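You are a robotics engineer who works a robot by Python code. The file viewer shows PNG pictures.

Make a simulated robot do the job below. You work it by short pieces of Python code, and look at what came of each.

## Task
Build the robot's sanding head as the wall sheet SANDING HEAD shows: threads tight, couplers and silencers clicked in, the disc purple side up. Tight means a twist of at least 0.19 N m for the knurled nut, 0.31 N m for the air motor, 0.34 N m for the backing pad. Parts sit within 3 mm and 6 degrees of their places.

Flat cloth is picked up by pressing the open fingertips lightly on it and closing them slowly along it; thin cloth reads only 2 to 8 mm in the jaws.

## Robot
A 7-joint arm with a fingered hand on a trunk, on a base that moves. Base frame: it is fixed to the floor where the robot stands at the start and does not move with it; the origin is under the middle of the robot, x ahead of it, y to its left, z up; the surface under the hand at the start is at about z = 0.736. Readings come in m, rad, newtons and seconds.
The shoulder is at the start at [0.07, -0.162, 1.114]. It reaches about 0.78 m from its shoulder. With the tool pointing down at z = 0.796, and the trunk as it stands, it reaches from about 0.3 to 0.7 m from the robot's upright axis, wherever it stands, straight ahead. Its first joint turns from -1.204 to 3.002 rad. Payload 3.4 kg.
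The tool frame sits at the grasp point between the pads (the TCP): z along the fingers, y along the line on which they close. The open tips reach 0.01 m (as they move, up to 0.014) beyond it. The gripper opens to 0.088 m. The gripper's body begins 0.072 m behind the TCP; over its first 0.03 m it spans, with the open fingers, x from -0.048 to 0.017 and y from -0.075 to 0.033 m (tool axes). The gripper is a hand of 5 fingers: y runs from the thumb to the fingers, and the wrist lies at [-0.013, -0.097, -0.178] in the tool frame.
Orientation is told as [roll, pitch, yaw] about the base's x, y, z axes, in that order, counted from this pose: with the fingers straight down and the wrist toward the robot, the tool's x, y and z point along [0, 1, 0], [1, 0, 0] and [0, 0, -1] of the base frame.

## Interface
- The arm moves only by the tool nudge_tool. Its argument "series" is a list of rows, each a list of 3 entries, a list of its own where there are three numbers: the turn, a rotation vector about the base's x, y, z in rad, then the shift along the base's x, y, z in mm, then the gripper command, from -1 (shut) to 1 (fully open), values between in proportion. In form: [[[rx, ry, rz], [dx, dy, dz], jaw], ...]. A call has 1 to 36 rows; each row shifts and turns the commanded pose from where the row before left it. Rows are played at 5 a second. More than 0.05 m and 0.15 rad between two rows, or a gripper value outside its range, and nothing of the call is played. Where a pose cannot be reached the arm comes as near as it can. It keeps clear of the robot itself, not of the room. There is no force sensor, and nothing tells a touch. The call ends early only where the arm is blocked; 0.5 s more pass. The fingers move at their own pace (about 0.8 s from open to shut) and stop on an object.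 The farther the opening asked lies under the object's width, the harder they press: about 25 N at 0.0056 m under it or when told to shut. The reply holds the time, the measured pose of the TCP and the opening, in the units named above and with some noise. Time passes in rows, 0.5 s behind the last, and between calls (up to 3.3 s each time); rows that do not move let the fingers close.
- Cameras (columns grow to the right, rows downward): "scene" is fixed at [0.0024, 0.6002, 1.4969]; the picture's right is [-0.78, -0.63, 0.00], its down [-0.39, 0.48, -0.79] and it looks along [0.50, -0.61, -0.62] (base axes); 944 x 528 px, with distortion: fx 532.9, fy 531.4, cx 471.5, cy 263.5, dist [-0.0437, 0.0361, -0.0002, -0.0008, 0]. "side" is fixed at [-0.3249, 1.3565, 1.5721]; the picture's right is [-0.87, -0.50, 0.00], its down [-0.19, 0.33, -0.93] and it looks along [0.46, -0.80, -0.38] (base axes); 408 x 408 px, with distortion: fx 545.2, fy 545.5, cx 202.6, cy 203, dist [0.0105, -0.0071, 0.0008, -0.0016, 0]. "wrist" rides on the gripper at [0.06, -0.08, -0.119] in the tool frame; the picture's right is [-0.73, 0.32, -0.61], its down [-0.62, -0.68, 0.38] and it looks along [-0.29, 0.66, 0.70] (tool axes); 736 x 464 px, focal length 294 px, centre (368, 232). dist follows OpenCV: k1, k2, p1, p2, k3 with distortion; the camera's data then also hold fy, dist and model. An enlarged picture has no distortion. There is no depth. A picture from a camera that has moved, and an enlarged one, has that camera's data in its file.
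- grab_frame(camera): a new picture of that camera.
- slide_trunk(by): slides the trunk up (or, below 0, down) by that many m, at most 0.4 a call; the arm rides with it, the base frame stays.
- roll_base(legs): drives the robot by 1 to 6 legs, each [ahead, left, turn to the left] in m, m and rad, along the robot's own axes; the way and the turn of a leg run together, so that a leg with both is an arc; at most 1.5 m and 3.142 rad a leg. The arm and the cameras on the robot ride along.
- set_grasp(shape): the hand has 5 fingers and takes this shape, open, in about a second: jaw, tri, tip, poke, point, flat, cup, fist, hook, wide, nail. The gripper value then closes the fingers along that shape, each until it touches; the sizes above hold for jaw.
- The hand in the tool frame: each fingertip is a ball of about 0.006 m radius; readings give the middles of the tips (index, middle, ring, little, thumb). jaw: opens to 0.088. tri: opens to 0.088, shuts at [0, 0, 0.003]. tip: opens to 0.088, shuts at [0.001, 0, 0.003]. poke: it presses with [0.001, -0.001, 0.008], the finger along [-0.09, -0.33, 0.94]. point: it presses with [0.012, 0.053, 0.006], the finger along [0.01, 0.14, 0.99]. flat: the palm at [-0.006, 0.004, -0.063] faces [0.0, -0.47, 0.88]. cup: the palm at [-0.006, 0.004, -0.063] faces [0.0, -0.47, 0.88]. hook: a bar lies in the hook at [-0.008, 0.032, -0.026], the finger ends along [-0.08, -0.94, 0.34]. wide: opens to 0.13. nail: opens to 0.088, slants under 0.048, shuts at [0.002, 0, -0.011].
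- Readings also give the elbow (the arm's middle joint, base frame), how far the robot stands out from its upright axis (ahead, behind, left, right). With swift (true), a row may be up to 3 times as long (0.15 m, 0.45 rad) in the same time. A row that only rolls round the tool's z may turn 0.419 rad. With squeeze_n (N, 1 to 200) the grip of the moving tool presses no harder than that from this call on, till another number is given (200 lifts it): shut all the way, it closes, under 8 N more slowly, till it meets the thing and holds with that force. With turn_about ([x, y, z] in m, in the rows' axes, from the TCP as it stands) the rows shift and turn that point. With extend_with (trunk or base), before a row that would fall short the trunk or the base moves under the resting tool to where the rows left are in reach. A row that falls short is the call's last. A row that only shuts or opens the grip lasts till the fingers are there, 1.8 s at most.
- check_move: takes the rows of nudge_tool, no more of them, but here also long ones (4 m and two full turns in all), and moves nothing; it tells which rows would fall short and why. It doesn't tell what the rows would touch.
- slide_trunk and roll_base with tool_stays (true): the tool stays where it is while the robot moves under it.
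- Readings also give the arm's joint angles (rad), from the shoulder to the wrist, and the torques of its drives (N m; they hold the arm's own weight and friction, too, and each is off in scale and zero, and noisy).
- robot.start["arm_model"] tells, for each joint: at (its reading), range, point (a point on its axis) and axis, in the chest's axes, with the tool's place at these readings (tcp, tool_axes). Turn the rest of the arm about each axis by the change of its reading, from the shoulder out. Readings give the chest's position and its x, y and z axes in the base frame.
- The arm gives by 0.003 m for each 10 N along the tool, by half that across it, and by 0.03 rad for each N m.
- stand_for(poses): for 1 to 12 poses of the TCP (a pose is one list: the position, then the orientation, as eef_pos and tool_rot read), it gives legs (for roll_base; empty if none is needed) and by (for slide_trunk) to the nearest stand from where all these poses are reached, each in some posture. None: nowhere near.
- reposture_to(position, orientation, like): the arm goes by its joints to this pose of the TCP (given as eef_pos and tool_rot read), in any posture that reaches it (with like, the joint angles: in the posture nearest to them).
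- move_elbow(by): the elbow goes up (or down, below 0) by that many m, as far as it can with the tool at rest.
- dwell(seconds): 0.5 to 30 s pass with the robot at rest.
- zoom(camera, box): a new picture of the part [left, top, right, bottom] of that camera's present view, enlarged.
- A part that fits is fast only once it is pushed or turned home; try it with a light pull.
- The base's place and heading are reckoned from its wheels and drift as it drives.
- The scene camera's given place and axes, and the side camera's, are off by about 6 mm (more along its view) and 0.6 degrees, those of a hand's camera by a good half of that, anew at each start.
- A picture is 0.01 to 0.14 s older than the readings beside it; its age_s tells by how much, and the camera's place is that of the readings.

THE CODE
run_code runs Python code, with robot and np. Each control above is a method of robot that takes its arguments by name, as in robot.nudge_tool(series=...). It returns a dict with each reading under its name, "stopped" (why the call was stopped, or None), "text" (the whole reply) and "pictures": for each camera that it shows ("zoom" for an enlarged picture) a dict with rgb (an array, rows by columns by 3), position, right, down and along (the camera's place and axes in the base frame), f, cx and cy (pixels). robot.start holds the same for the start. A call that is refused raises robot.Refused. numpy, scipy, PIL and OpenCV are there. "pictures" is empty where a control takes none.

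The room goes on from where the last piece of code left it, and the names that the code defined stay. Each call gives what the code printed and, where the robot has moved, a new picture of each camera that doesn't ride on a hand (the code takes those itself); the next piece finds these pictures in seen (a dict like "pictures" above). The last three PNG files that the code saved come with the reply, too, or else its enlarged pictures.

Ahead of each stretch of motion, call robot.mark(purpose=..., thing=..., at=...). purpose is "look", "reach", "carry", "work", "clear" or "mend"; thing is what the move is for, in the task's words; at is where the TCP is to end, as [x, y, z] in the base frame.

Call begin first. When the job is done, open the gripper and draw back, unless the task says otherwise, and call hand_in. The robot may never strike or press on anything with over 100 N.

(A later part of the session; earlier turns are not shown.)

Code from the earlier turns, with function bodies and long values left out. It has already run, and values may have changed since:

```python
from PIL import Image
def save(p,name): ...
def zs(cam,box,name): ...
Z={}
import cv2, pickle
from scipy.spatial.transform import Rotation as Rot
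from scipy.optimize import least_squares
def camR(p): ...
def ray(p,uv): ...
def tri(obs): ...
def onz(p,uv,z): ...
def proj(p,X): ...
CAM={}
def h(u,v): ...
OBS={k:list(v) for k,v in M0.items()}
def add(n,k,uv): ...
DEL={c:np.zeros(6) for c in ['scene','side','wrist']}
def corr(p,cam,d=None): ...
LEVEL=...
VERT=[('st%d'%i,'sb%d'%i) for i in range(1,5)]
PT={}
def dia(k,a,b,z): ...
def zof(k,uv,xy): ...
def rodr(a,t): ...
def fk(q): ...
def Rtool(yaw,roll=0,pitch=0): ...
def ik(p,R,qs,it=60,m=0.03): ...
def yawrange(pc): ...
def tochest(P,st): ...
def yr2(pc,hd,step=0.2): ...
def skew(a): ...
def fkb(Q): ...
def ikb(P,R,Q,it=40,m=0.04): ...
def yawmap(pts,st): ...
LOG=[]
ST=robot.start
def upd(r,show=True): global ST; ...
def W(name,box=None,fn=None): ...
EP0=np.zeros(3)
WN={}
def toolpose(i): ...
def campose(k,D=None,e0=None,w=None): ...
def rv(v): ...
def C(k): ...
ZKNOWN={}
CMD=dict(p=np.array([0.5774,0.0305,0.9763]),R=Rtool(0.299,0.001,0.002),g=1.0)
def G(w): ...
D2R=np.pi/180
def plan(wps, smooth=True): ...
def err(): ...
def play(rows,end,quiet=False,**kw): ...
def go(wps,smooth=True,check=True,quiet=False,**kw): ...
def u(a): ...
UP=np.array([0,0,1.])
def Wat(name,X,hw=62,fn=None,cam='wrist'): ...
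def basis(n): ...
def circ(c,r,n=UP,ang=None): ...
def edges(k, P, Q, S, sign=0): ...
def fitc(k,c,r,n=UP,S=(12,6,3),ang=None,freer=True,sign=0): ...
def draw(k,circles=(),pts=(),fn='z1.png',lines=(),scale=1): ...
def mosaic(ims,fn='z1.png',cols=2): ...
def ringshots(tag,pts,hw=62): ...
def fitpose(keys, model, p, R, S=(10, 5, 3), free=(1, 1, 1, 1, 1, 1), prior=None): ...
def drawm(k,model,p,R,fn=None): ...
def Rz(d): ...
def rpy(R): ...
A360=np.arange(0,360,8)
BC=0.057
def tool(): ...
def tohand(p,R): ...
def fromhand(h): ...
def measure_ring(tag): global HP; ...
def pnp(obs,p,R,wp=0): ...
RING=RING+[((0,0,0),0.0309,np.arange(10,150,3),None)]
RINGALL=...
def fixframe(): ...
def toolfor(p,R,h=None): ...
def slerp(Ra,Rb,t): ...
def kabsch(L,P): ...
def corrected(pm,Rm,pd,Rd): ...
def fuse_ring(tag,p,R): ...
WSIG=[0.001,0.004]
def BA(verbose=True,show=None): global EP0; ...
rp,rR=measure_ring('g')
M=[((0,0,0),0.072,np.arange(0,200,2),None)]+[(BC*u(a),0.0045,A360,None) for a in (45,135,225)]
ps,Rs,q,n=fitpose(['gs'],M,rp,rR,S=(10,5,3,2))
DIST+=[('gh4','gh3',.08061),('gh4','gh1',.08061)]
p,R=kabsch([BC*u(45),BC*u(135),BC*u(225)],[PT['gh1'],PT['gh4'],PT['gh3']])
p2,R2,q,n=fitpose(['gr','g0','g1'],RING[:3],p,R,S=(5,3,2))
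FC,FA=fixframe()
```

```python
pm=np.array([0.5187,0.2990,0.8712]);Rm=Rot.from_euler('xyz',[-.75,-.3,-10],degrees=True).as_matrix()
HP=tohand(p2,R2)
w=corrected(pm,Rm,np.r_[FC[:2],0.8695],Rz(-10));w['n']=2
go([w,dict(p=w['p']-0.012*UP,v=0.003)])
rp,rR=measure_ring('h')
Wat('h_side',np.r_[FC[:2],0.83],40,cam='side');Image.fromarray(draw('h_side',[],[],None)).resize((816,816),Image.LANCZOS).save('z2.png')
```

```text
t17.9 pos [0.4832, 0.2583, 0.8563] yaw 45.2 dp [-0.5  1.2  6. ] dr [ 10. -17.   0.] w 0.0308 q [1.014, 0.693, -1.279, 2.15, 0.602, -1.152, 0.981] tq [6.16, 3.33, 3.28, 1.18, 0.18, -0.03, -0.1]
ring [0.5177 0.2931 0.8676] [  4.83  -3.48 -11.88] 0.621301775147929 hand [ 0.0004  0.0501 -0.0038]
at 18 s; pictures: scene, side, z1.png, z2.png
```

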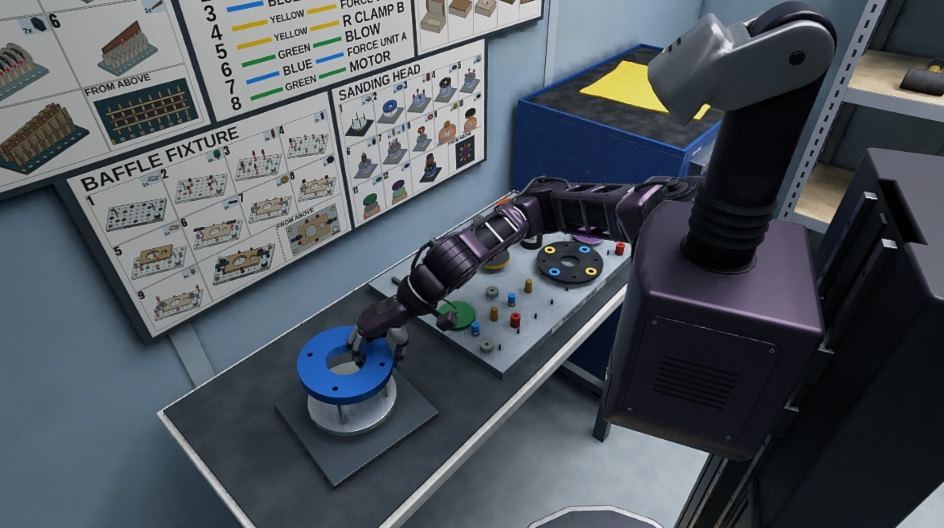

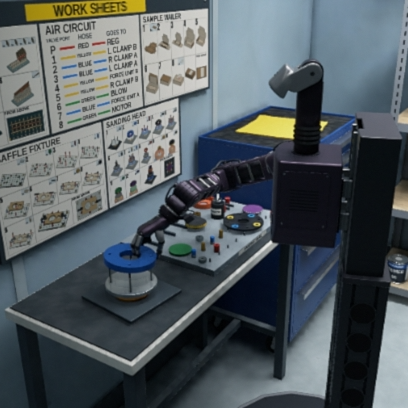

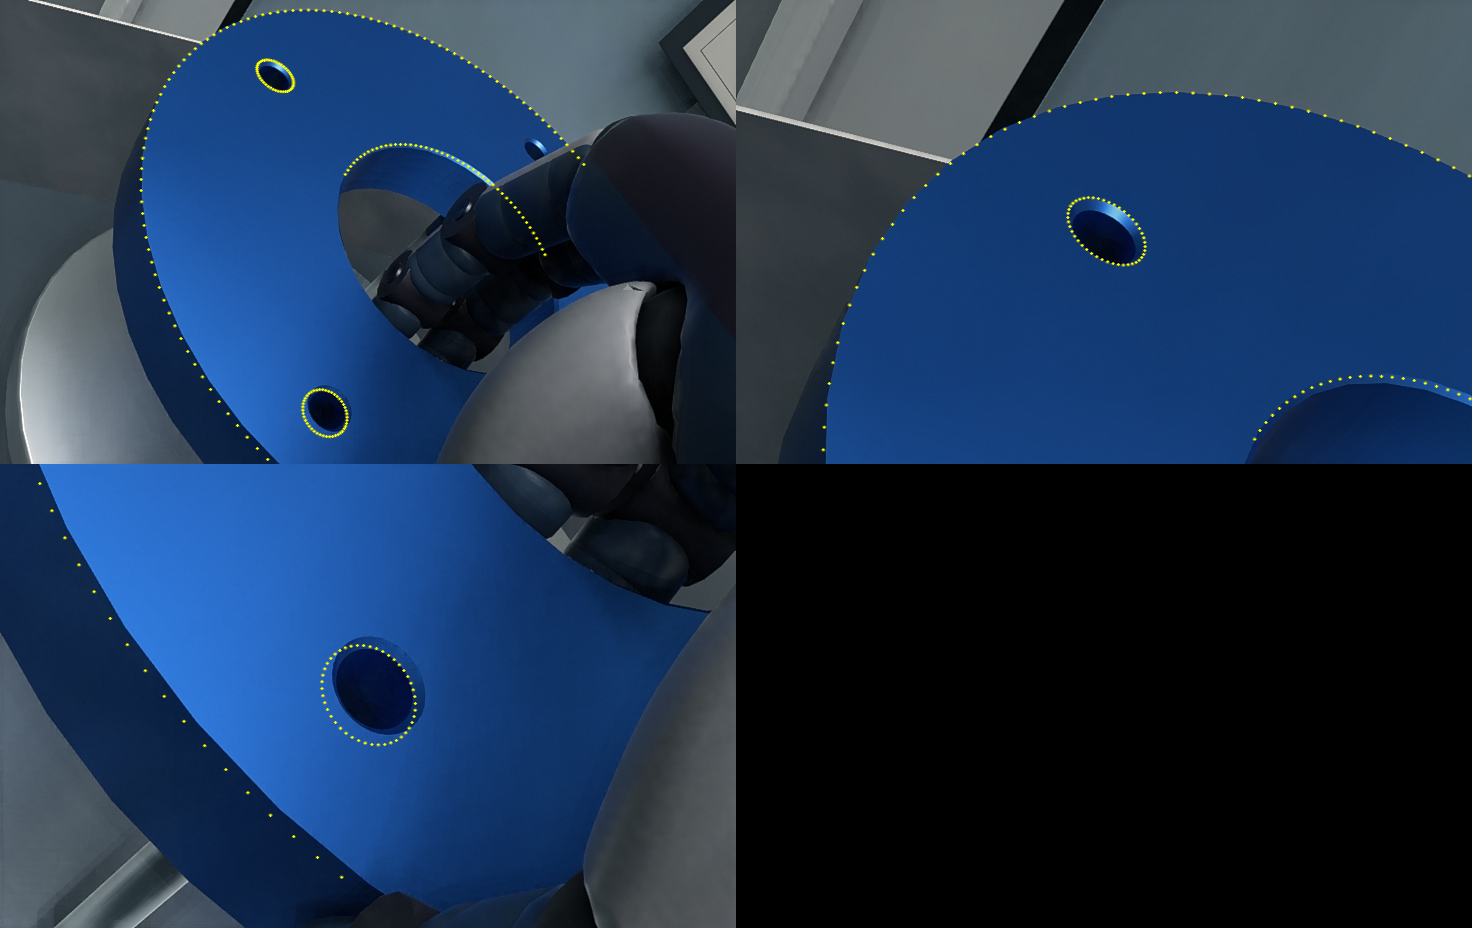

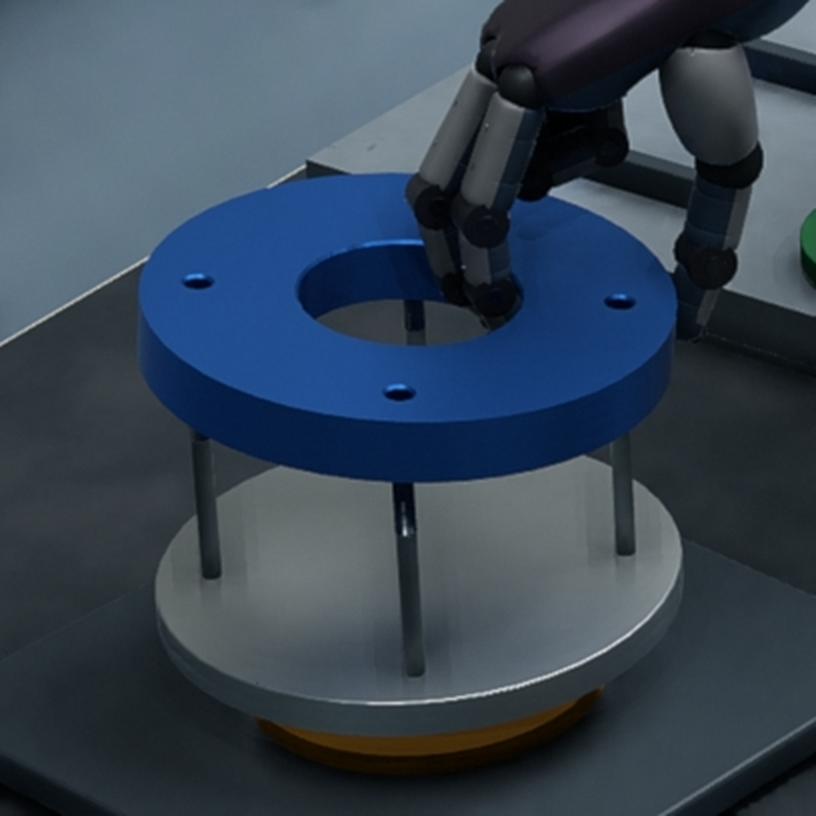

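```python
add('hh4','h0',(370,231));add('hh3','h1',(379,221.5));add('hh1','hr',(536,148))
add('hh1','h_side',h(199,281));add('hh4','h_side',h(399,392));add('hh3','h_side',h(620,301))
Wat('hs',rp,75,cam='scene')
p,R,e=pnp([('h0',BC*u(135),(370,231)),('h1',BC*u(225),(379,221.5)),('hr',BC*u(45),(536,148)),('h_side',BC*u(45),h(199,281)),('h_side',BC*u(135),h(399,392)),('h_side',BC*u(225),h(620,301))],rp,rR);print(p,rpy(R),e)
ps,Rs,q,n=fitpose(['hs'],M,p,R,S=(10,5,3,2));print('scene only',ps,rpy(Rs),q)
for n,a in [('hh1',45),('hh4',135),('hh3',225)]: add(n,'hs',tuple(proj(C('hs'),ps+Rs@(BC*u(a)))))
DIST+=[('hh4','hh3',.08061),('hh4','hh1',.08061)]
BA(show=['st1','st3','st4','hh1','hh3','hh4'])
p,R=kabsch([BC*u(45),BC*u(135),BC*u(225)],[PT['hh1'],PT['hh4'],PT['hh3']]);print(p,rpy(R))
p2,R2,q,n=fitpose(['hr','h0','h1'],RING[:3],p,R,S=(5,3,2));print(p2,rpy(R2),q)
def holeoff(p,R,t=0.02):
    for i,a in ((1,45),(2,315),(3,225),(4,135)): print(i,np.round((p+R@(BC*u(a)-t*UP)-PT['st%d'%i])*1000,1))
holeoff(p,R);holeoff(p2,R2)
drawm('hs',RINGALL,ps,Rs,'z1.png');
```

```text
[0.5192 0.2945 0.867 ] [  4.54  -3.83 -11.18] 2.8180026415067516
scene only [0.5164 0.2963 0.8682] [  4.13  -4.07 -11.48] 0.8076923076923077
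scene [-0.0099  0.0039  0.0062 -0.0017 -0.0064  0.0066] sd [0.0028 0.0019 0.0021 0.0013 0.0022 0.0022]
side [-0.0014  0.     -0.0076 -0.004   0.0017  0.0078] sd [0.0045 0.0022 0.0027 0.0011 0.0024 0.0019]
wrist [ 0.0006  0.0004 -0.0063 -0.0004 -0.0018 -0.0021] sd [0.0016 0.0016 0.0017 0.0024 0.0023 0.0023]
EP0 [-0.0013 -0.0013 -0.0075]
W [[ 0.92 -0.16  0.01 -0.4   1.17  0.77]
 [ 1.   -1.28 -0.23  0.07  0.    2.42]
 [-0.08 -0.31  0.   -2.75  0.54 -1.73]
 [ 0.06 -0.24  0.46  1.66  0.38 -0.81]
 [-0.64  1.12 -0.58  2.05 -0.46 -1.21]
 [-1.19  0.99 -0.5  -1.05 -0.02 -0.9 ]]
st1 [0.5653 0.3301 0.8471] [1.9 1.7 1.3]
st3 [0.472  0.2649 0.8473] [1.8 1.7 1.3]
st4 [0.4859 0.3443 0.8472] [1.9 1.7 1.3]
hh4 [0.4863 0.3428 0.8667] [1.9 1.7 1.4]
hh3 [0.4708 0.2638 0.8607] [1.9 1.7 1.4]
hh1 [0.565  0.3269 0.8725] [1.9 1.7 1.4]
rms 0.5043435430277108
[0.5179 0.2954 0.8666] [  4.29  -4.12 -11.4 ]
[0.5169 0.2946 0.8675] [  3.8   -3.88 -11.69] 0.7611940298507462
1 [ 1.5 -2.1  5.5]
2 [ 0.  -1.6 -0.6]
3 [ 0.5  0.1 -6.5]
4 [ 2.  -0.3 -0.4]
1 [ 0.5 -3.3  5.9]
2 [-1.4 -2.7  0.5]
3 [-0.8 -0.6 -5. ]
4 [ 1.2 -1.1  0.3]
at 18 s; pictures: z1.png
```

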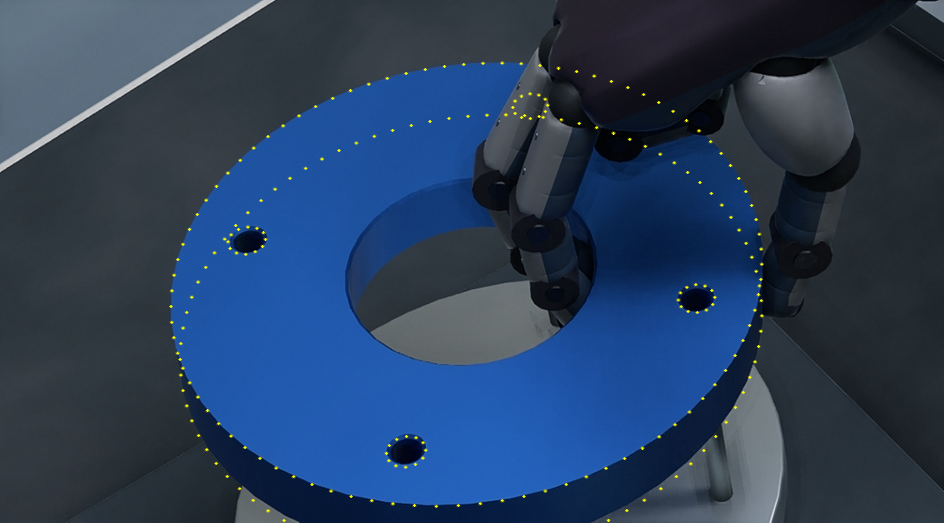

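```python
HP=tohand(p,R)
def about(pt,deg,dz=0,**k):
    Rr=Rz(deg);pt=np.array(pt);return dict(p=pt+Rr@(CMD['p']-pt)+dz*UP,R=Rr@CMD['R'],**k)
robot.mark(purpose='mend',thing='blue ring',at=(CMD['p']+0.005*UP).tolist())
go([about(PT['st3'],2.0,0.0055,n=4)])
def ring_state(tag):
    global HP
    p,R=fromhand(HP)
    Wat(tag+'s',p,75,cam='scene')
    ps,Rs,q,n=fitpose([tag+'s'],M,p,R,S=(25,15,8,5,3,2));print('scene only',ps,rpy(Rs),q)
    HP=tohand(ps,Rs);p,R=measure_ring(tag);drawm(tag+'s',RINGALL,ps,Rs,'z2.png');return p,R,ps,Rs
p,R,ps,Rs=ring_state('i')
```

```text
t19.9 pos [0.4834, 0.2579, 0.8577] yaw 47.0 dp [-0.6  0.3  1.9] dr [ 0.  2. -3.] w 0.0305 q [1.031, 0.696, -1.279, 2.136, 0.66, -1.133, 0.937] tq [9.25, 1.88, 7.23, 2.38, -0.66, 1.2, -0.06]
scene only [0.517  0.2986 0.8634] [-0.53 -1.71 -9.08] 0.8078602620087336
ring [0.5179 0.2968 0.863 ] [-0.74 -1.53 -9.34] 0.7265822784810126 hand [0.0012 0.0522 0.0017]
at 20 s; pictures: scene, side, z1.png, z2.png
```

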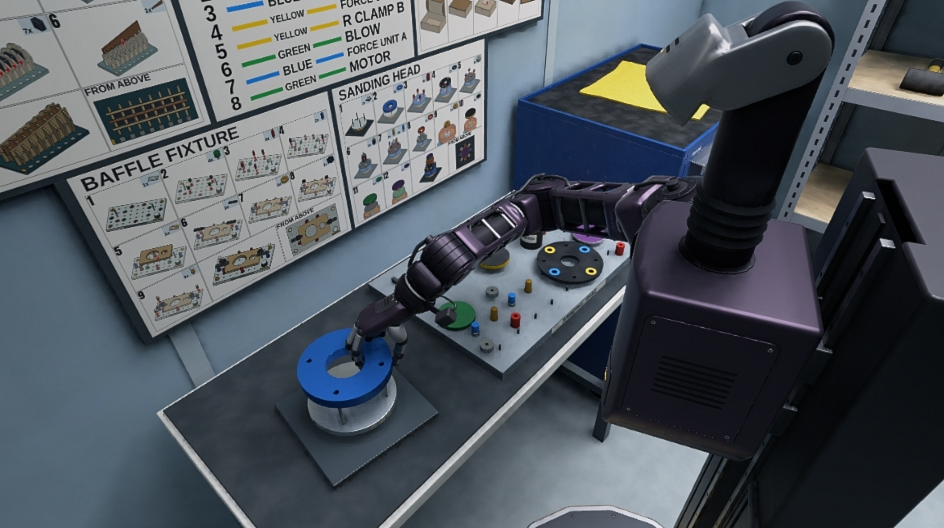

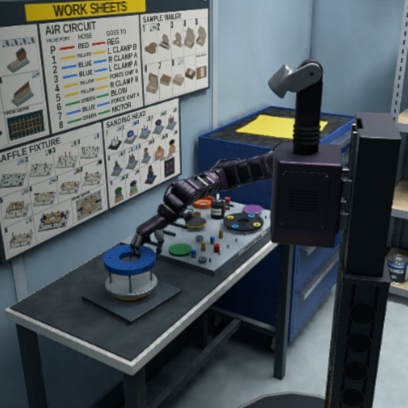

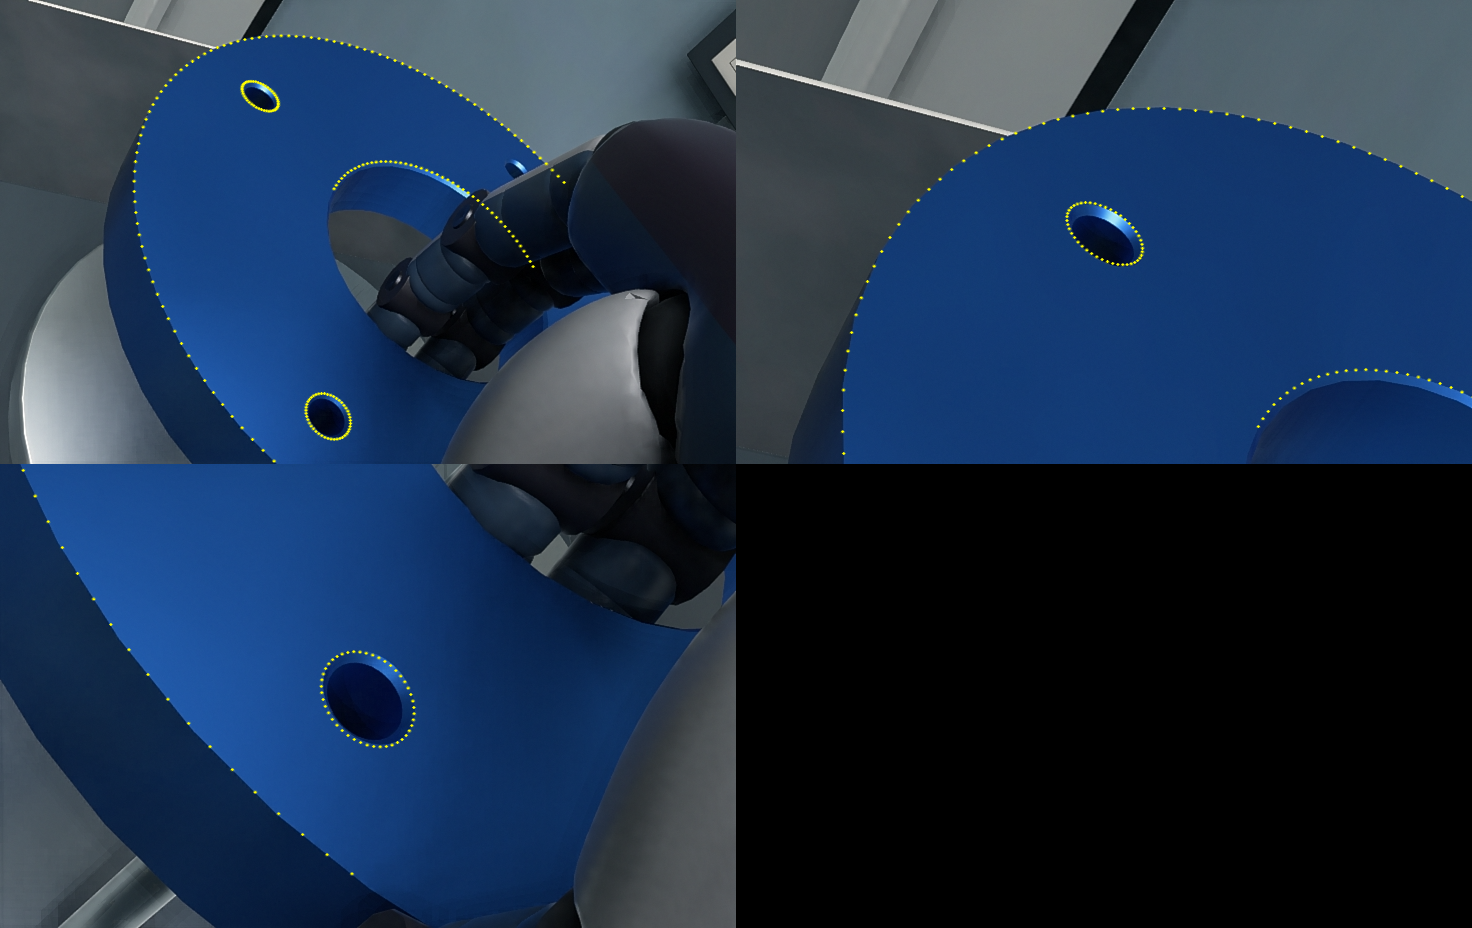

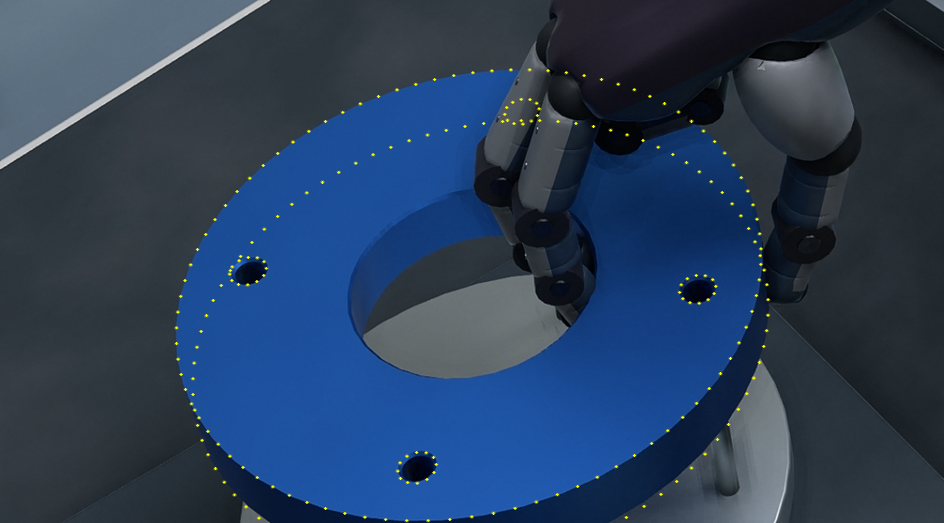

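```python
pm=(p+ps)/2;Rm=slerp(R,Rs,.5)
w=corrected(pm,Rm,pm-0.006*UP,Rz(-9.6));w['n']=2
fin=w['p']-(pm[2]-0.006-0.803)*UP
for i in range(1,5): print(i,np.round(w['R'].T@(PT['st%d'%i]-fin)*1000))
robot.mark(purpose='carry',thing='blue ring',at=fin.tolist())
go([w,dict(p=w['p']-0.026*UP,v=0.007)])
a,b=err()
if a[2]<3.5:
    go([dict(p=fin-0.001*UP,v=0.007)])
p,R,ps,Rs=ring_state('j')
```

```text
1 [ -4. 114. -38.]
2 [-47.  47. -53.]
3 [ 20.   4. -49.]
4 [ 63.  70. -34.]
t21.7 pos [0.4834, 0.2591, 0.826] yaw 46.6 dp [-0.2  1.2  1.9] dr [-4. -3.  1.] w 0.0305 q [0.956, 0.695, -1.293, 2.087, 0.602, -1.058, 0.932] tq [8.63, 1.12, 6.48, 2.8, -0.5, 1.11, -0.07]
t23.0 pos [0.4824, 0.26, 0.7973] yaw 46.6 dp [-1.2  2.1  2.4] dr [-2. -5.  1.] w 0.0305 q [0.895, 0.682, -1.309, 2.035, 0.532, -1.0, 0.927] tq [7.26, -0.35, 5.05, 3.27, -0.06, 1.32, -0.06]
scene only [0.5162 0.2991 0.8032] [-0.17 -0.22 -9.94] 0.8035714285714286
ring [0.5166 0.2974 0.8032] [ -0.29  -0.09 -10.33] 0.7391304347826086 hand [0.0007 0.051  0.0007]
at 23 s; pictures: scene, side, z1.png, z2.png
```

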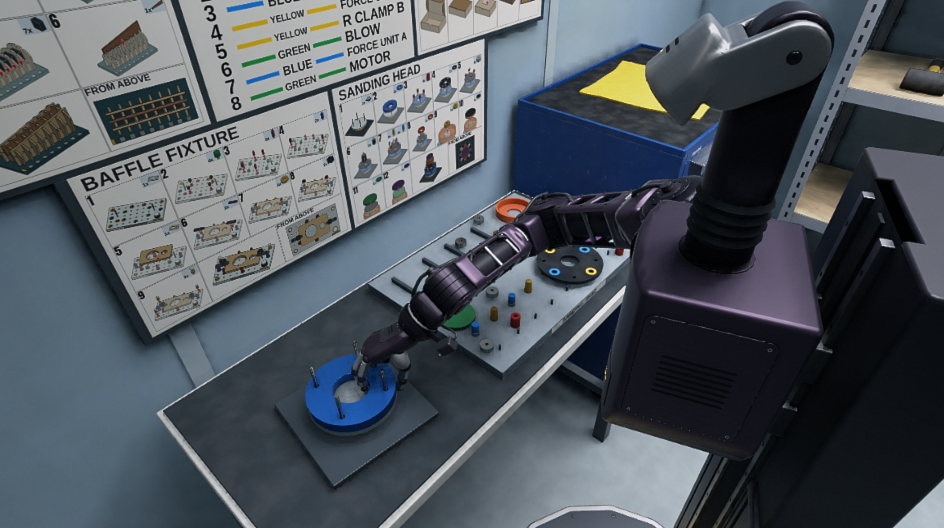

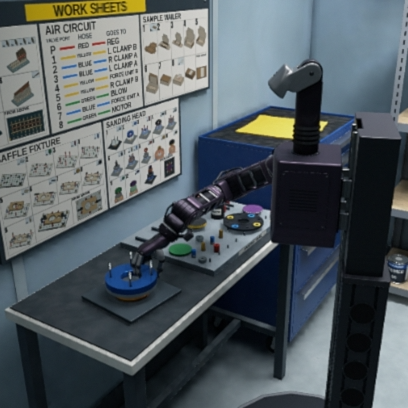

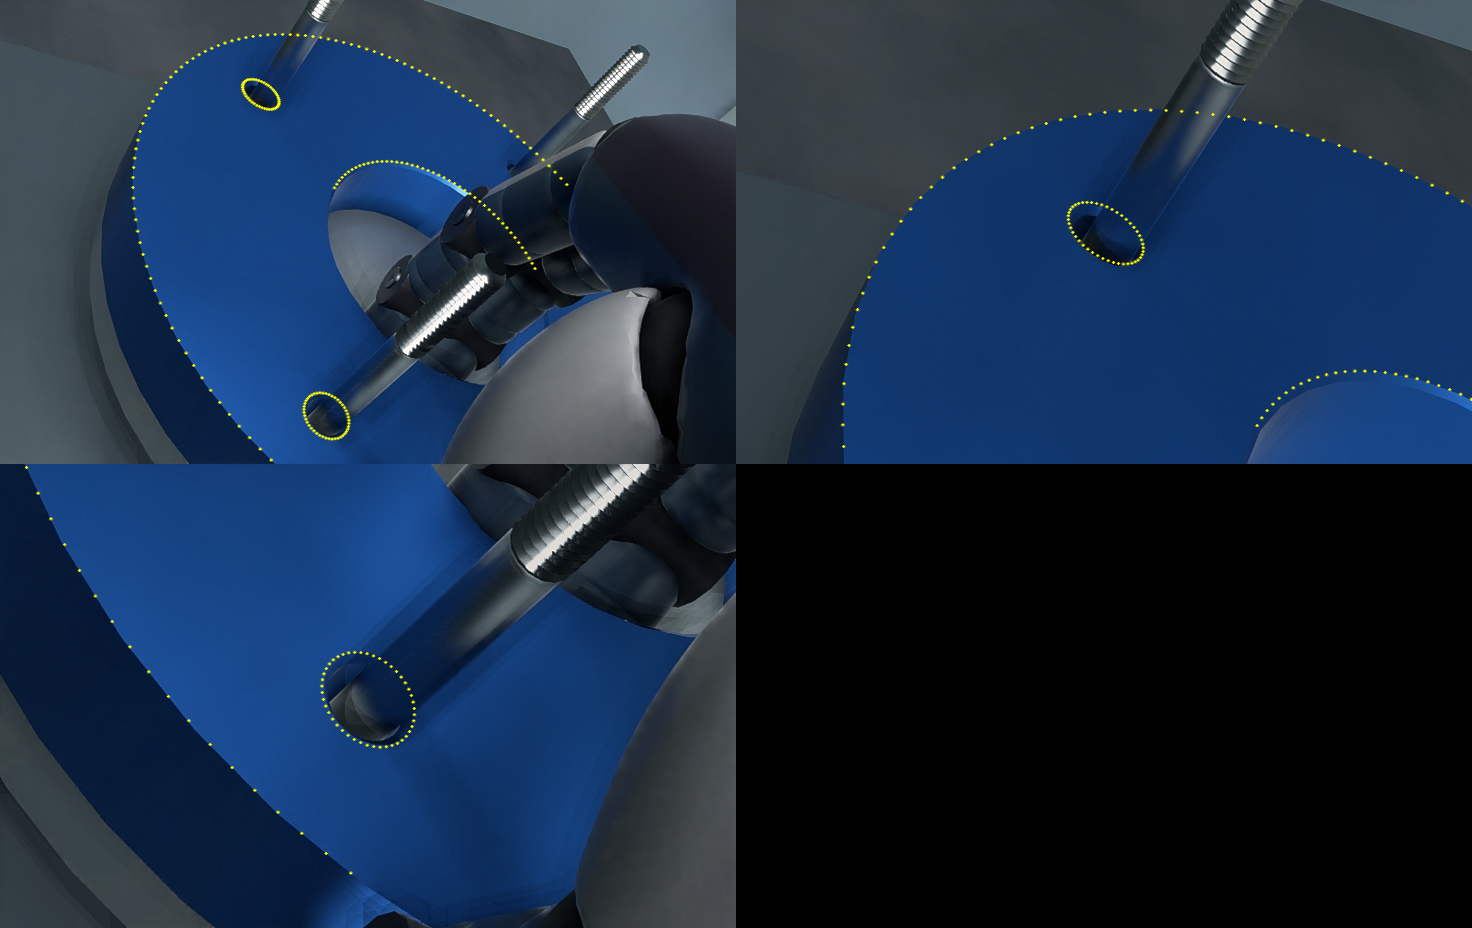

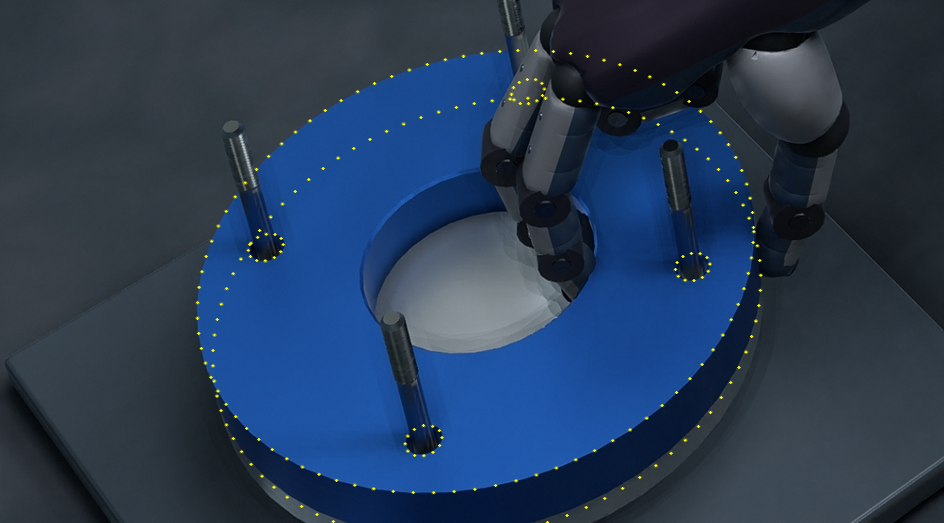

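```python
def prim_pts(pr,p,R,campos):
    out=[]
    if pr[0]=='c':
        _,c,r,a=pr[:4];a=np.array(a,float);c=np.array(c,float);d=np.c_[np.cos(a*D2R),np.sin(a*D2R),0*a];out.append((c+r*d,c+r*1.02*d))
    elif pr[0]=='s':   # silhouette of a cylinder or cone: centre xy, r (or r0,r1), z0, z1, n
        _,c,r,z0,z1,n=pr[:6];cl=R.T@(campos-p);v=cl[:2]-np.array(c[:2]);D=np.linalg.norm(v);a0=np.arctan2(v[1],v[0])
        zz=np.linspace(z0,z1,n);rr=np.linspace(*(r if np.ndim(r) else (r,r)),n)
        for s in (pr[6] if len(pr)>6 else (-1,1)):
            a=a0+s*np.arccos(min(0.99,rr.mean()/D));d=np.array([np.cos(a),np.sin(a),0]);B=np.c_[np.tile(c[:2],(n,1)),zz];out.append((B+rr[:,None]*d,B+1.05*rr[:,None]*d))
    elif pr[0]=='n':   # arc of a circle by angle from the camera's direction
        _,c,r,a=pr[:4];cl=R.T@(campos-p);v=cl[:2]-np.array(c[:2]);a=np.array(a,float)+np.arctan2(v[1],v[0])/D2R;c=np.array(c,float);d=np.c_[np.cos(a*D2R),np.sin(a*D2R),0*a];out.append((c+r*d,c+r*1.02*d))
    elif pr[0]=='l':
        _,A,B,n=pr[:4];t=np.linspace(0,1,n)[:,None];L=np.array(A)*(1-t)+np.array(B)*t;out.append((L,L+[0.0003,0.0005,0.0007]))
    return out
def handmask(k,P):
    # drop points that the hand hides from its own camera (coarse capsules in the tool frame)
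    s=Z[k].get('st',len(LOG)-1) if CAM[k]=='wrist' else Z[k].get('hs',len(LOG)-1)
    tp,tR=toolpose(s);ft=np.array(LOG[s]['fingertips']);o=tR.T@(C(k)['position']-tp);L=(P-tp)@tR
    caps=[(ft[4],ft[4]*[1,.5,0]+[0,-.024,-.03],.009),(ft[4]*[1,.5,0]+[0,-.024,-.03],[0,-.045,-.062],.014),([-.012,-.045,-.085],[-.012,.015,-.065],.027),([-.012,-.05,-.09],[-.013,-.097,-.178],.032)]
    for i in (0,1):
        mid=ft[i]*[1,.45,0]+[0,.025,-.032];caps+=[(ft[i],mid,.0085),(mid,[ft[i][0],.022,-.068],.0095)]
    ok=np.ones(len(P),bool);d=L-o;ln=np.linalg.norm(d,axis=1);d=d/ln[:,None]
    for A,B,r in caps:
        for t in np.linspace(0,1,8):
            c=np.array(A)*(1-t)+np.array(B)*t-o;al=d@c;ok&=~((c@c-al**2<r*r)&(al<ln+0.002)&(al>0))
    return ok
def fitbody(keys,prims,p,R,S=(10,5,3,2),sig=(3,3,3,20,20,20),pivot=None,mask=True,p0=None,R0_=None):
    # sig: prior sd in mm and mrad (0 = fixed)
    p=np.array(p,float);R=R.copy();sig=np.array(sig,float);free=sig>0;cams={k:C(k) for k in keys};pv=p.copy() if pivot is None else np.array(pivot);y=np.zeros(6)
    def pose(y): Q=rv(y[3:]*1e-3);return pv+y[:3]*1e-3+Q@(p-pv),Q@R
    for s in S:
        pc,Rc=pose(y);E=[]
        for k in keys:
            LL=[];FF=[];NN=[]
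            for pr in (prims[k] if isinstance(prims,dict) else prims):
                for L,Q in prim_pts(pr,pc,Rc,cams[k]['position']):
                    P=pc+L@Rc.T
                    if ((P-cams[k]['position'])@cams[k]['along']).min()<0.02: continue
                    f,nn,ok=edges(k,P,pc+Q@Rc.T,s)
                    if mask: ok&=handmask(k,P)
                    LL.append(L[ok]);FF.append(f[ok]);NN.append(nn[ok])
            if LL and sum(map(len,LL)): E.append((k,np.vstack(LL),np.vstack(FF),np.vstack(NN)))
        fs=max(0.6,s/5)
        def eres(x):
            yy=np.zeros(6);yy[free]=x;p2,R2=pose(yy)
            return np.concatenate([((np.atleast_2d(proj(cams[k],p2+L@R2.T))-f)*nn).sum(1) for k,L,f,nn in E])
        def res(x):
            e=eres(x);return np.r_[np.sign(e)*np.sqrt(np.log1p((e/fs)**2))*0.35,x/sig[free]]
        so=least_squares(res,y[free]);y[free]=so.x
    e=eres(so.x);pc,Rc=pose(y);sd=np.zeros(6);sd[free]=np.sqrt(np.diag(np.linalg.inv(so.jac.T@so.jac)))
    return pc,Rc,dict(q=round(float((np.abs(e)<1).mean()),2),n=len(e),y=np.round(y,2),sd=np.round(sd,2))
def drawb(k,bodies,fn=None,mask=True):
    im=Z[k]['rgb'].copy();cam=C(k)
    for (prims,p,R),col in zip(bodies,[(255,255,0),(0,255,0),(255,0,255)]):
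        for pr in (prims[k] if isinstance(prims,dict) else prims):
            for L,Q in prim_pts(pr,p,R,cam['position']):
                P=p+L@R.T;ok=handmask(k,P) if mask else np.ones(len(P),bool);ok&=(P-cam['position'])@cam['along']>0.02
                for q in np.atleast_2d(proj(cam,P))[ok]:
                    if abs(q).max()<5000: cv2.circle(im,(int(round(q[0]*8)),int(round(q[1]*8))),7,col,-1,cv2.LINE_AA,3)
    if fn: Image.fromarray(im).save(fn)
    return im
SA={1:45,2:315,3:225,4:135}
FC,FA=fixframe();F0=np.r_[FC[:2],0];FR=Rz(FA);print(FC,FA)
Wat('js2',np.r_[FC[:2],0.81],85,cam='scene');Wat('jd',np.r_[FC[:2],0.81],36,cam='side')
def studprims(z0,which=(1,2,3,4),z1=0.845): return [('s',BC*u(SA[i]),0.003,z0,z1,14) for i in which]
FIX=studprims(0.829)+[('c',(0,0,0.8032),0.072,np.arange(0,360,2)),('c',(0,0,0.8032),0.0309,np.arange(0,360,4))]
W('jw',[230,60,560,300]);W('jw2',[240,200,440,330])
pf,Rf,inf=fitbody(['js2','jd'],FIX,F0,FR,S=(6,3,2),sig=(2,2,2,0,0,10));print(pf,rpy(Rf),inf)
pw,Rw,inf=fitbody(['jw','jw2'],FIX,F0,FR,S=(12,6,3,2),sig=(1.5,1.5,1.5,4,4,4),pivot=ST['eef_pos']);print(pw,rpy(Rw),inf)
mosaic([drawb('js2',[(FIX,pf,Rf)]),drawb('jd',[(FIX,pf,Rf)]),drawb('jw',[(FIX,pw,Rw)]),drawb('jw2',[(FIX,pw,Rw)])],'z1.png')
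```

```text
[0.5186 0.2975 0.8472] -10.045071640510013
[ 0.5176  0.2984 -0.0022] [ 0.    0.   -9.97] {'q': 0.61, 'n': 672, 'y': array([-1.02,  0.84, -2.23,  0.  ,  0.  ,  1.32]), 'sd': array([0.16, 0.11, 0.19, 0.  , 0.  , 1.62])}
[ 0.5143  0.2961 -0.0001] [-0.1   0.14 -9.91] {'q': 0.79, 'n': 287, 'y': array([-2.01, -0.39,  0.04, -1.36,  2.78,  2.35]), 'sd': array([0.22, 0.18, 0.33, 2.22, 1.97, 1.42])}
at 23 s; pictures: z1.png
```

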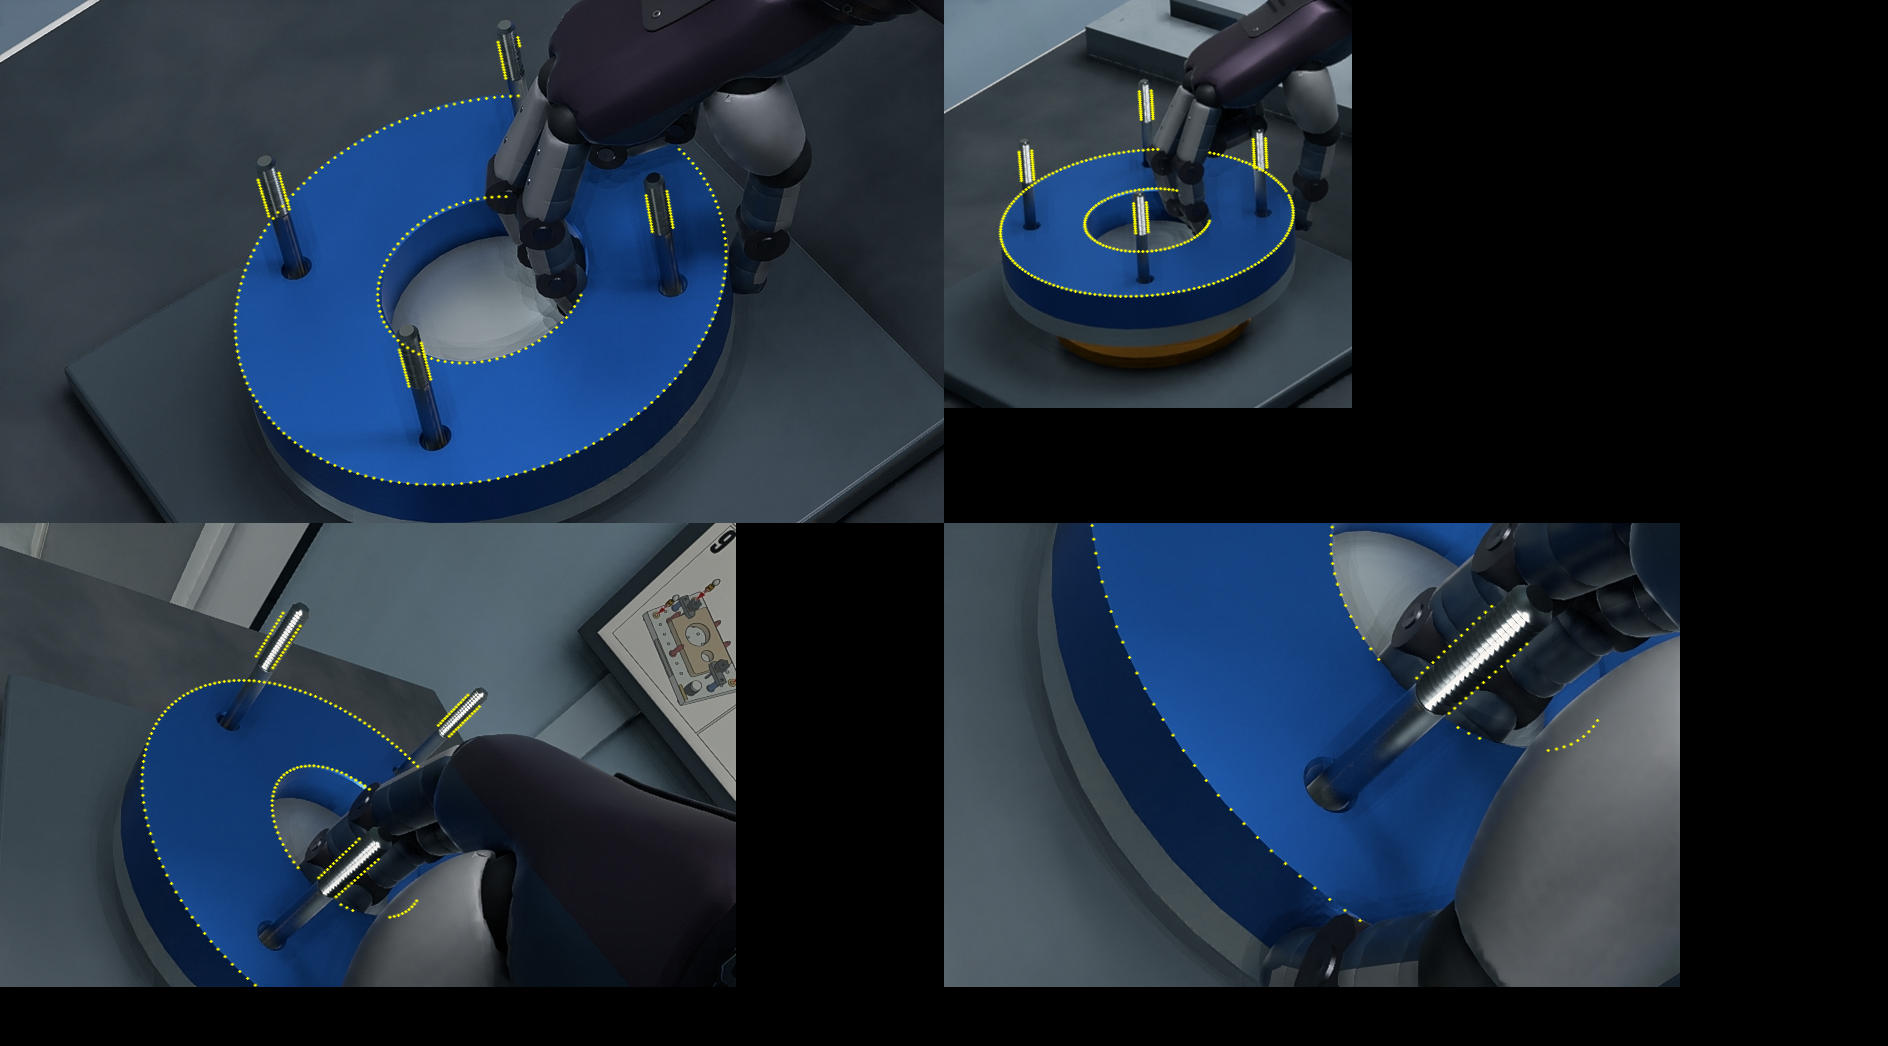

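```python
for i in range(1,5): print(i,proj(C('js2'),PT['st%d'%i]),proj(C('jw'),PT['st%d'%i]))
ims=[]
for i in (1,3,4):
    k='j_t%d'%i;X=pw+Rw@(BC*u(SA[i])+0.8472*UP);Wat(k,X,40);ims.append(draw(k,[],[X],None));print(i,proj(C(k),X))
mosaic(ims,'z1.png')
RT=[('c',(0,0,0),0.072,np.arange(0,360,2)),('c',(0,0,0),0.0309,np.arange(0,360,4))]
print(fitbody(['js2'],RT,np.r_[FC[:2],.802],FR,S=(6,3,2),sig=(0.5,0.5,5,0,0,0)))
Image.fromarray(Z['js2']['rgb'][0:400,200:760]).resize((1120,800),Image.LANCZOS).save('z2.png')
```

```text
1 [265.4629 162.3361] [480.8825 173.3427]
2 [505.5621  26.0761] [583.3268 359.2753]
3 [653.6006 179.2727] [380.2426 318.2953]
4 [406.784  332.0131] [300.4123  90.483 ]
1 [364.5231 232.0063]
3 [372.2444 231.075 ]
4 [371.0154 231.2232]
(array([0.5177, 0.2981, 0.8012]), array([[ 0.9847,  0.1744,  0.    ],
       [-0.1744,  0.9847,  0.    ],
       [ 0.    ,  0.    ,  1.    ]]), {'q': 0.47, 'n': 220, 'y': array([-0.88,  0.58, -0.79,  0.  ,  0.  ,  0.  ]), 'sd': array([0.39, 0.23, 0.53, 0.  , 0.  , 0.  ])})
at 23 s; pictures: z1.png, z2.png
```

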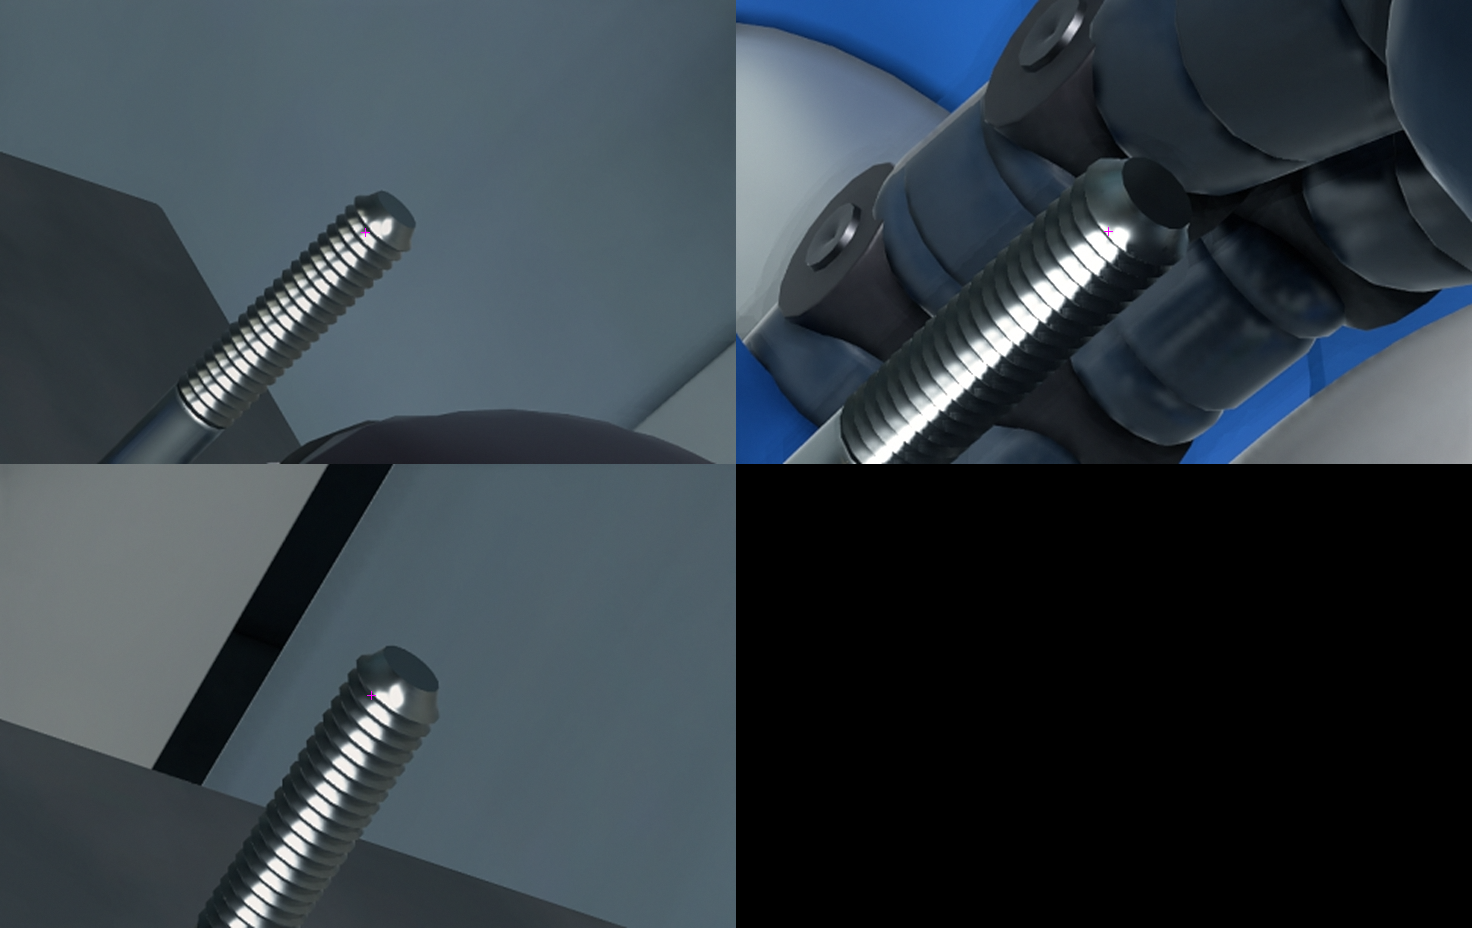

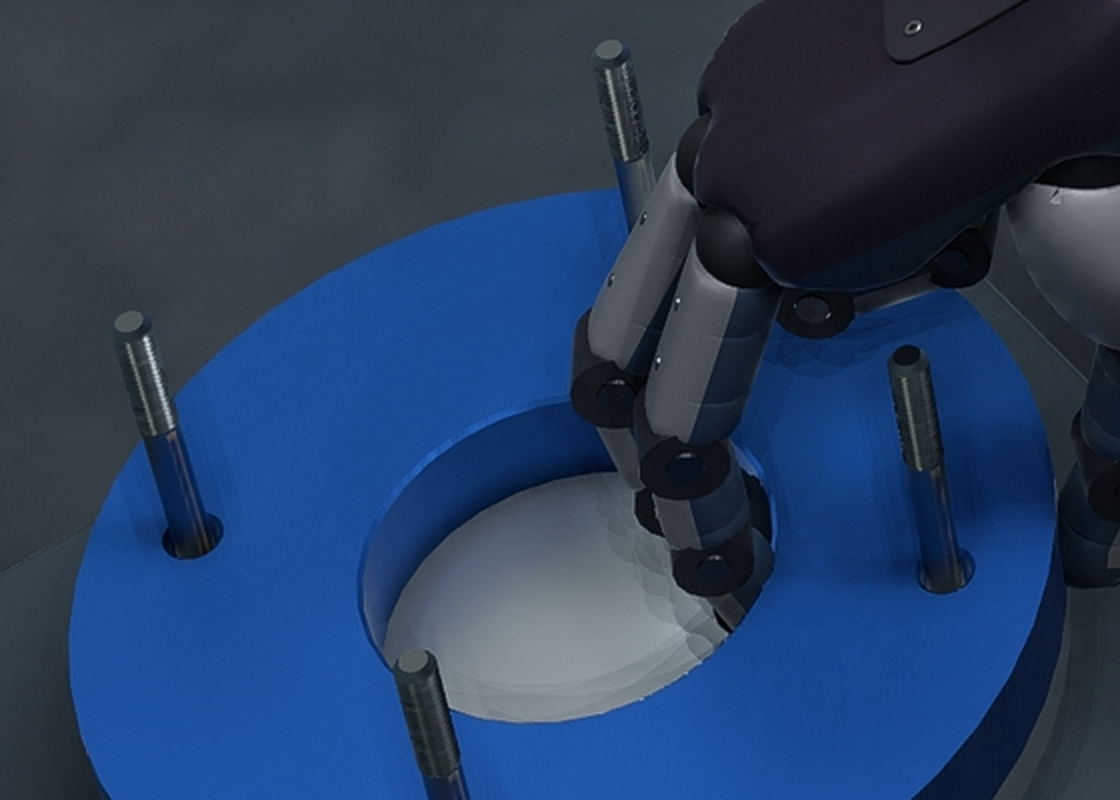

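```python
for n in ['st1','st2','st3','st4']: OBS[n]=[o for o in OBS[n] if o[0] in ('s1',)]
for n,uv in [('st1',(264.3,160.8)),('st2',(504.3,24.8)),('st3',(653.3,177.3)),('st4',(406.3,329.8))]: add(n,'js2',uv)
add('st1','j_t1',(397,210));add('st3','j_t3',(421,193.5));add('st4','j_t4',(411.5,204.5));add('st2','a1',(111,215))
BA(show=['st1','st2','st3','st4','sb1','redD','redB','nutC','trayc2'])
FC,FA=fixframe();F0=np.r_[FC[:2],0];FR=Rz(FA);print(FC,FA)
a,b,inf=fitbody(['js2','jr','j0','j1'],RT,np.r_[FC[:2],.802],FR,S=(12,6,3,2),sig=(1,1,3,0,0,0));print(a,inf);RINGC=a
rd=PT['redD'];YP=50
robot.mark(purpose='clear',thing='blue ring',at=(CMD['p']+0.07*UP).tolist())
go([dict(g=G(0.058),n=1)],smooth=False,check=False)
gp=np.r_[rd[:2],rd[2]-0.006]
robot.mark(purpose='reach',thing='red spacer',at=gp.tolist())
p1=CMD['p']+0.068*UP
go([dict(p=p1,v=0.025),dict(p=gp+[0,0.02,0.075],yaw=YP,g=G(0.04)),dict(p=gp+0.03*UP,v=0.025)])
W('k0',fn='z1.png')
```

```text
scene [-0.0093  0.0038  0.0064 -0.0017 -0.0065  0.0074] sd [0.0028 0.0019 0.002  0.0013 0.0022 0.0021]
side [-0.001  -0.0011 -0.0079 -0.0045  0.0017  0.0086] sd [0.0044 0.0022 0.0027 0.0011 0.0024 0.0019]
wrist [ 0.0004  0.001  -0.0064 -0.0002 -0.0011 -0.0019] sd [0.0016 0.0016 0.0016 0.0023 0.0022 0.0021]
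EP0 [-0.0012 -0.0014 -0.0073]
W [[ 0.86 -1.1  -0.05 -0.15  0.02  2.2 ]
 [-0.07 -0.31  0.01 -2.71  0.52 -1.72]
 [ 0.08 -0.17  0.77  1.38 -0.   -0.82]
 [-0.51  1.16 -0.44  2.39 -0.49 -1.08]
 [-1.18  1.13 -0.17 -0.68 -0.11 -0.89]
 [ 0.03 -0.43 -1.   -0.88  0.7   0.52]]
nutC [ 0.5024 -0.0643  0.7707] [1.9 1.7 1.4]
redD [ 0.416  -0.024   0.7796] [2.  2.  1.7]
redB [ 0.5667 -0.3979  0.7796] [2.4 2.5 1.7]
st1 [0.5653 0.3298 0.8478] [1.8 1.7 1.3]
st2 [0.5514 0.2505 0.8477] [1.8 1.7 1.3]
st3 [0.472  0.2645 0.8479] [1.8 1.7 1.3]
st4 [0.486  0.3439 0.8478] [1.8 1.7 1.3]
sb1 [0.5654 0.3299 0.7828] [1.8 1.7 1.3]
trayc2 [0.7342 0.0665 0.7549] [2.  1.8 1.4]
rms 0.47677673582028296
[0.5187 0.2972 0.8478] -9.988679608902974
[0.5171 0.2973 0.8009] {'q': 0.6, 'n': 422, 'y': array([-1.6 ,  0.11, -1.09,  0.  ,  0.  ,  0.  ]), 'sd': array([0.05, 0.07, 0.07, 0.  , 0.  , 0.  ])}
t24.3 pos [0.4813, 0.2588, 0.7955] yaw 46.5 dp [-2.3  0.9  0.6] dr [ 2. -5. -2.] w 0.0587 q [0.89, 0.684, -1.309, 2.035, 0.529, -0.995, 0.927] tq [7.57, 2.92, 4.79, 1.97, -0.23, 0.43, -0.08]
t28.1 pos [0.4162, -0.0214, 0.8067] yaw 49.8 dp [0.2 2.6 3.1] dr [ 1. -5. -3.] w 0.0383 q [0.74, 1.651, -1.393, 2.4, 0.717, -0.506, 0.574] tq [2.97, 9.9, 3.76, 1.1, -0.08, 0.43, -0.07]
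at 28 s; pictures: scene, side, z1.png
```

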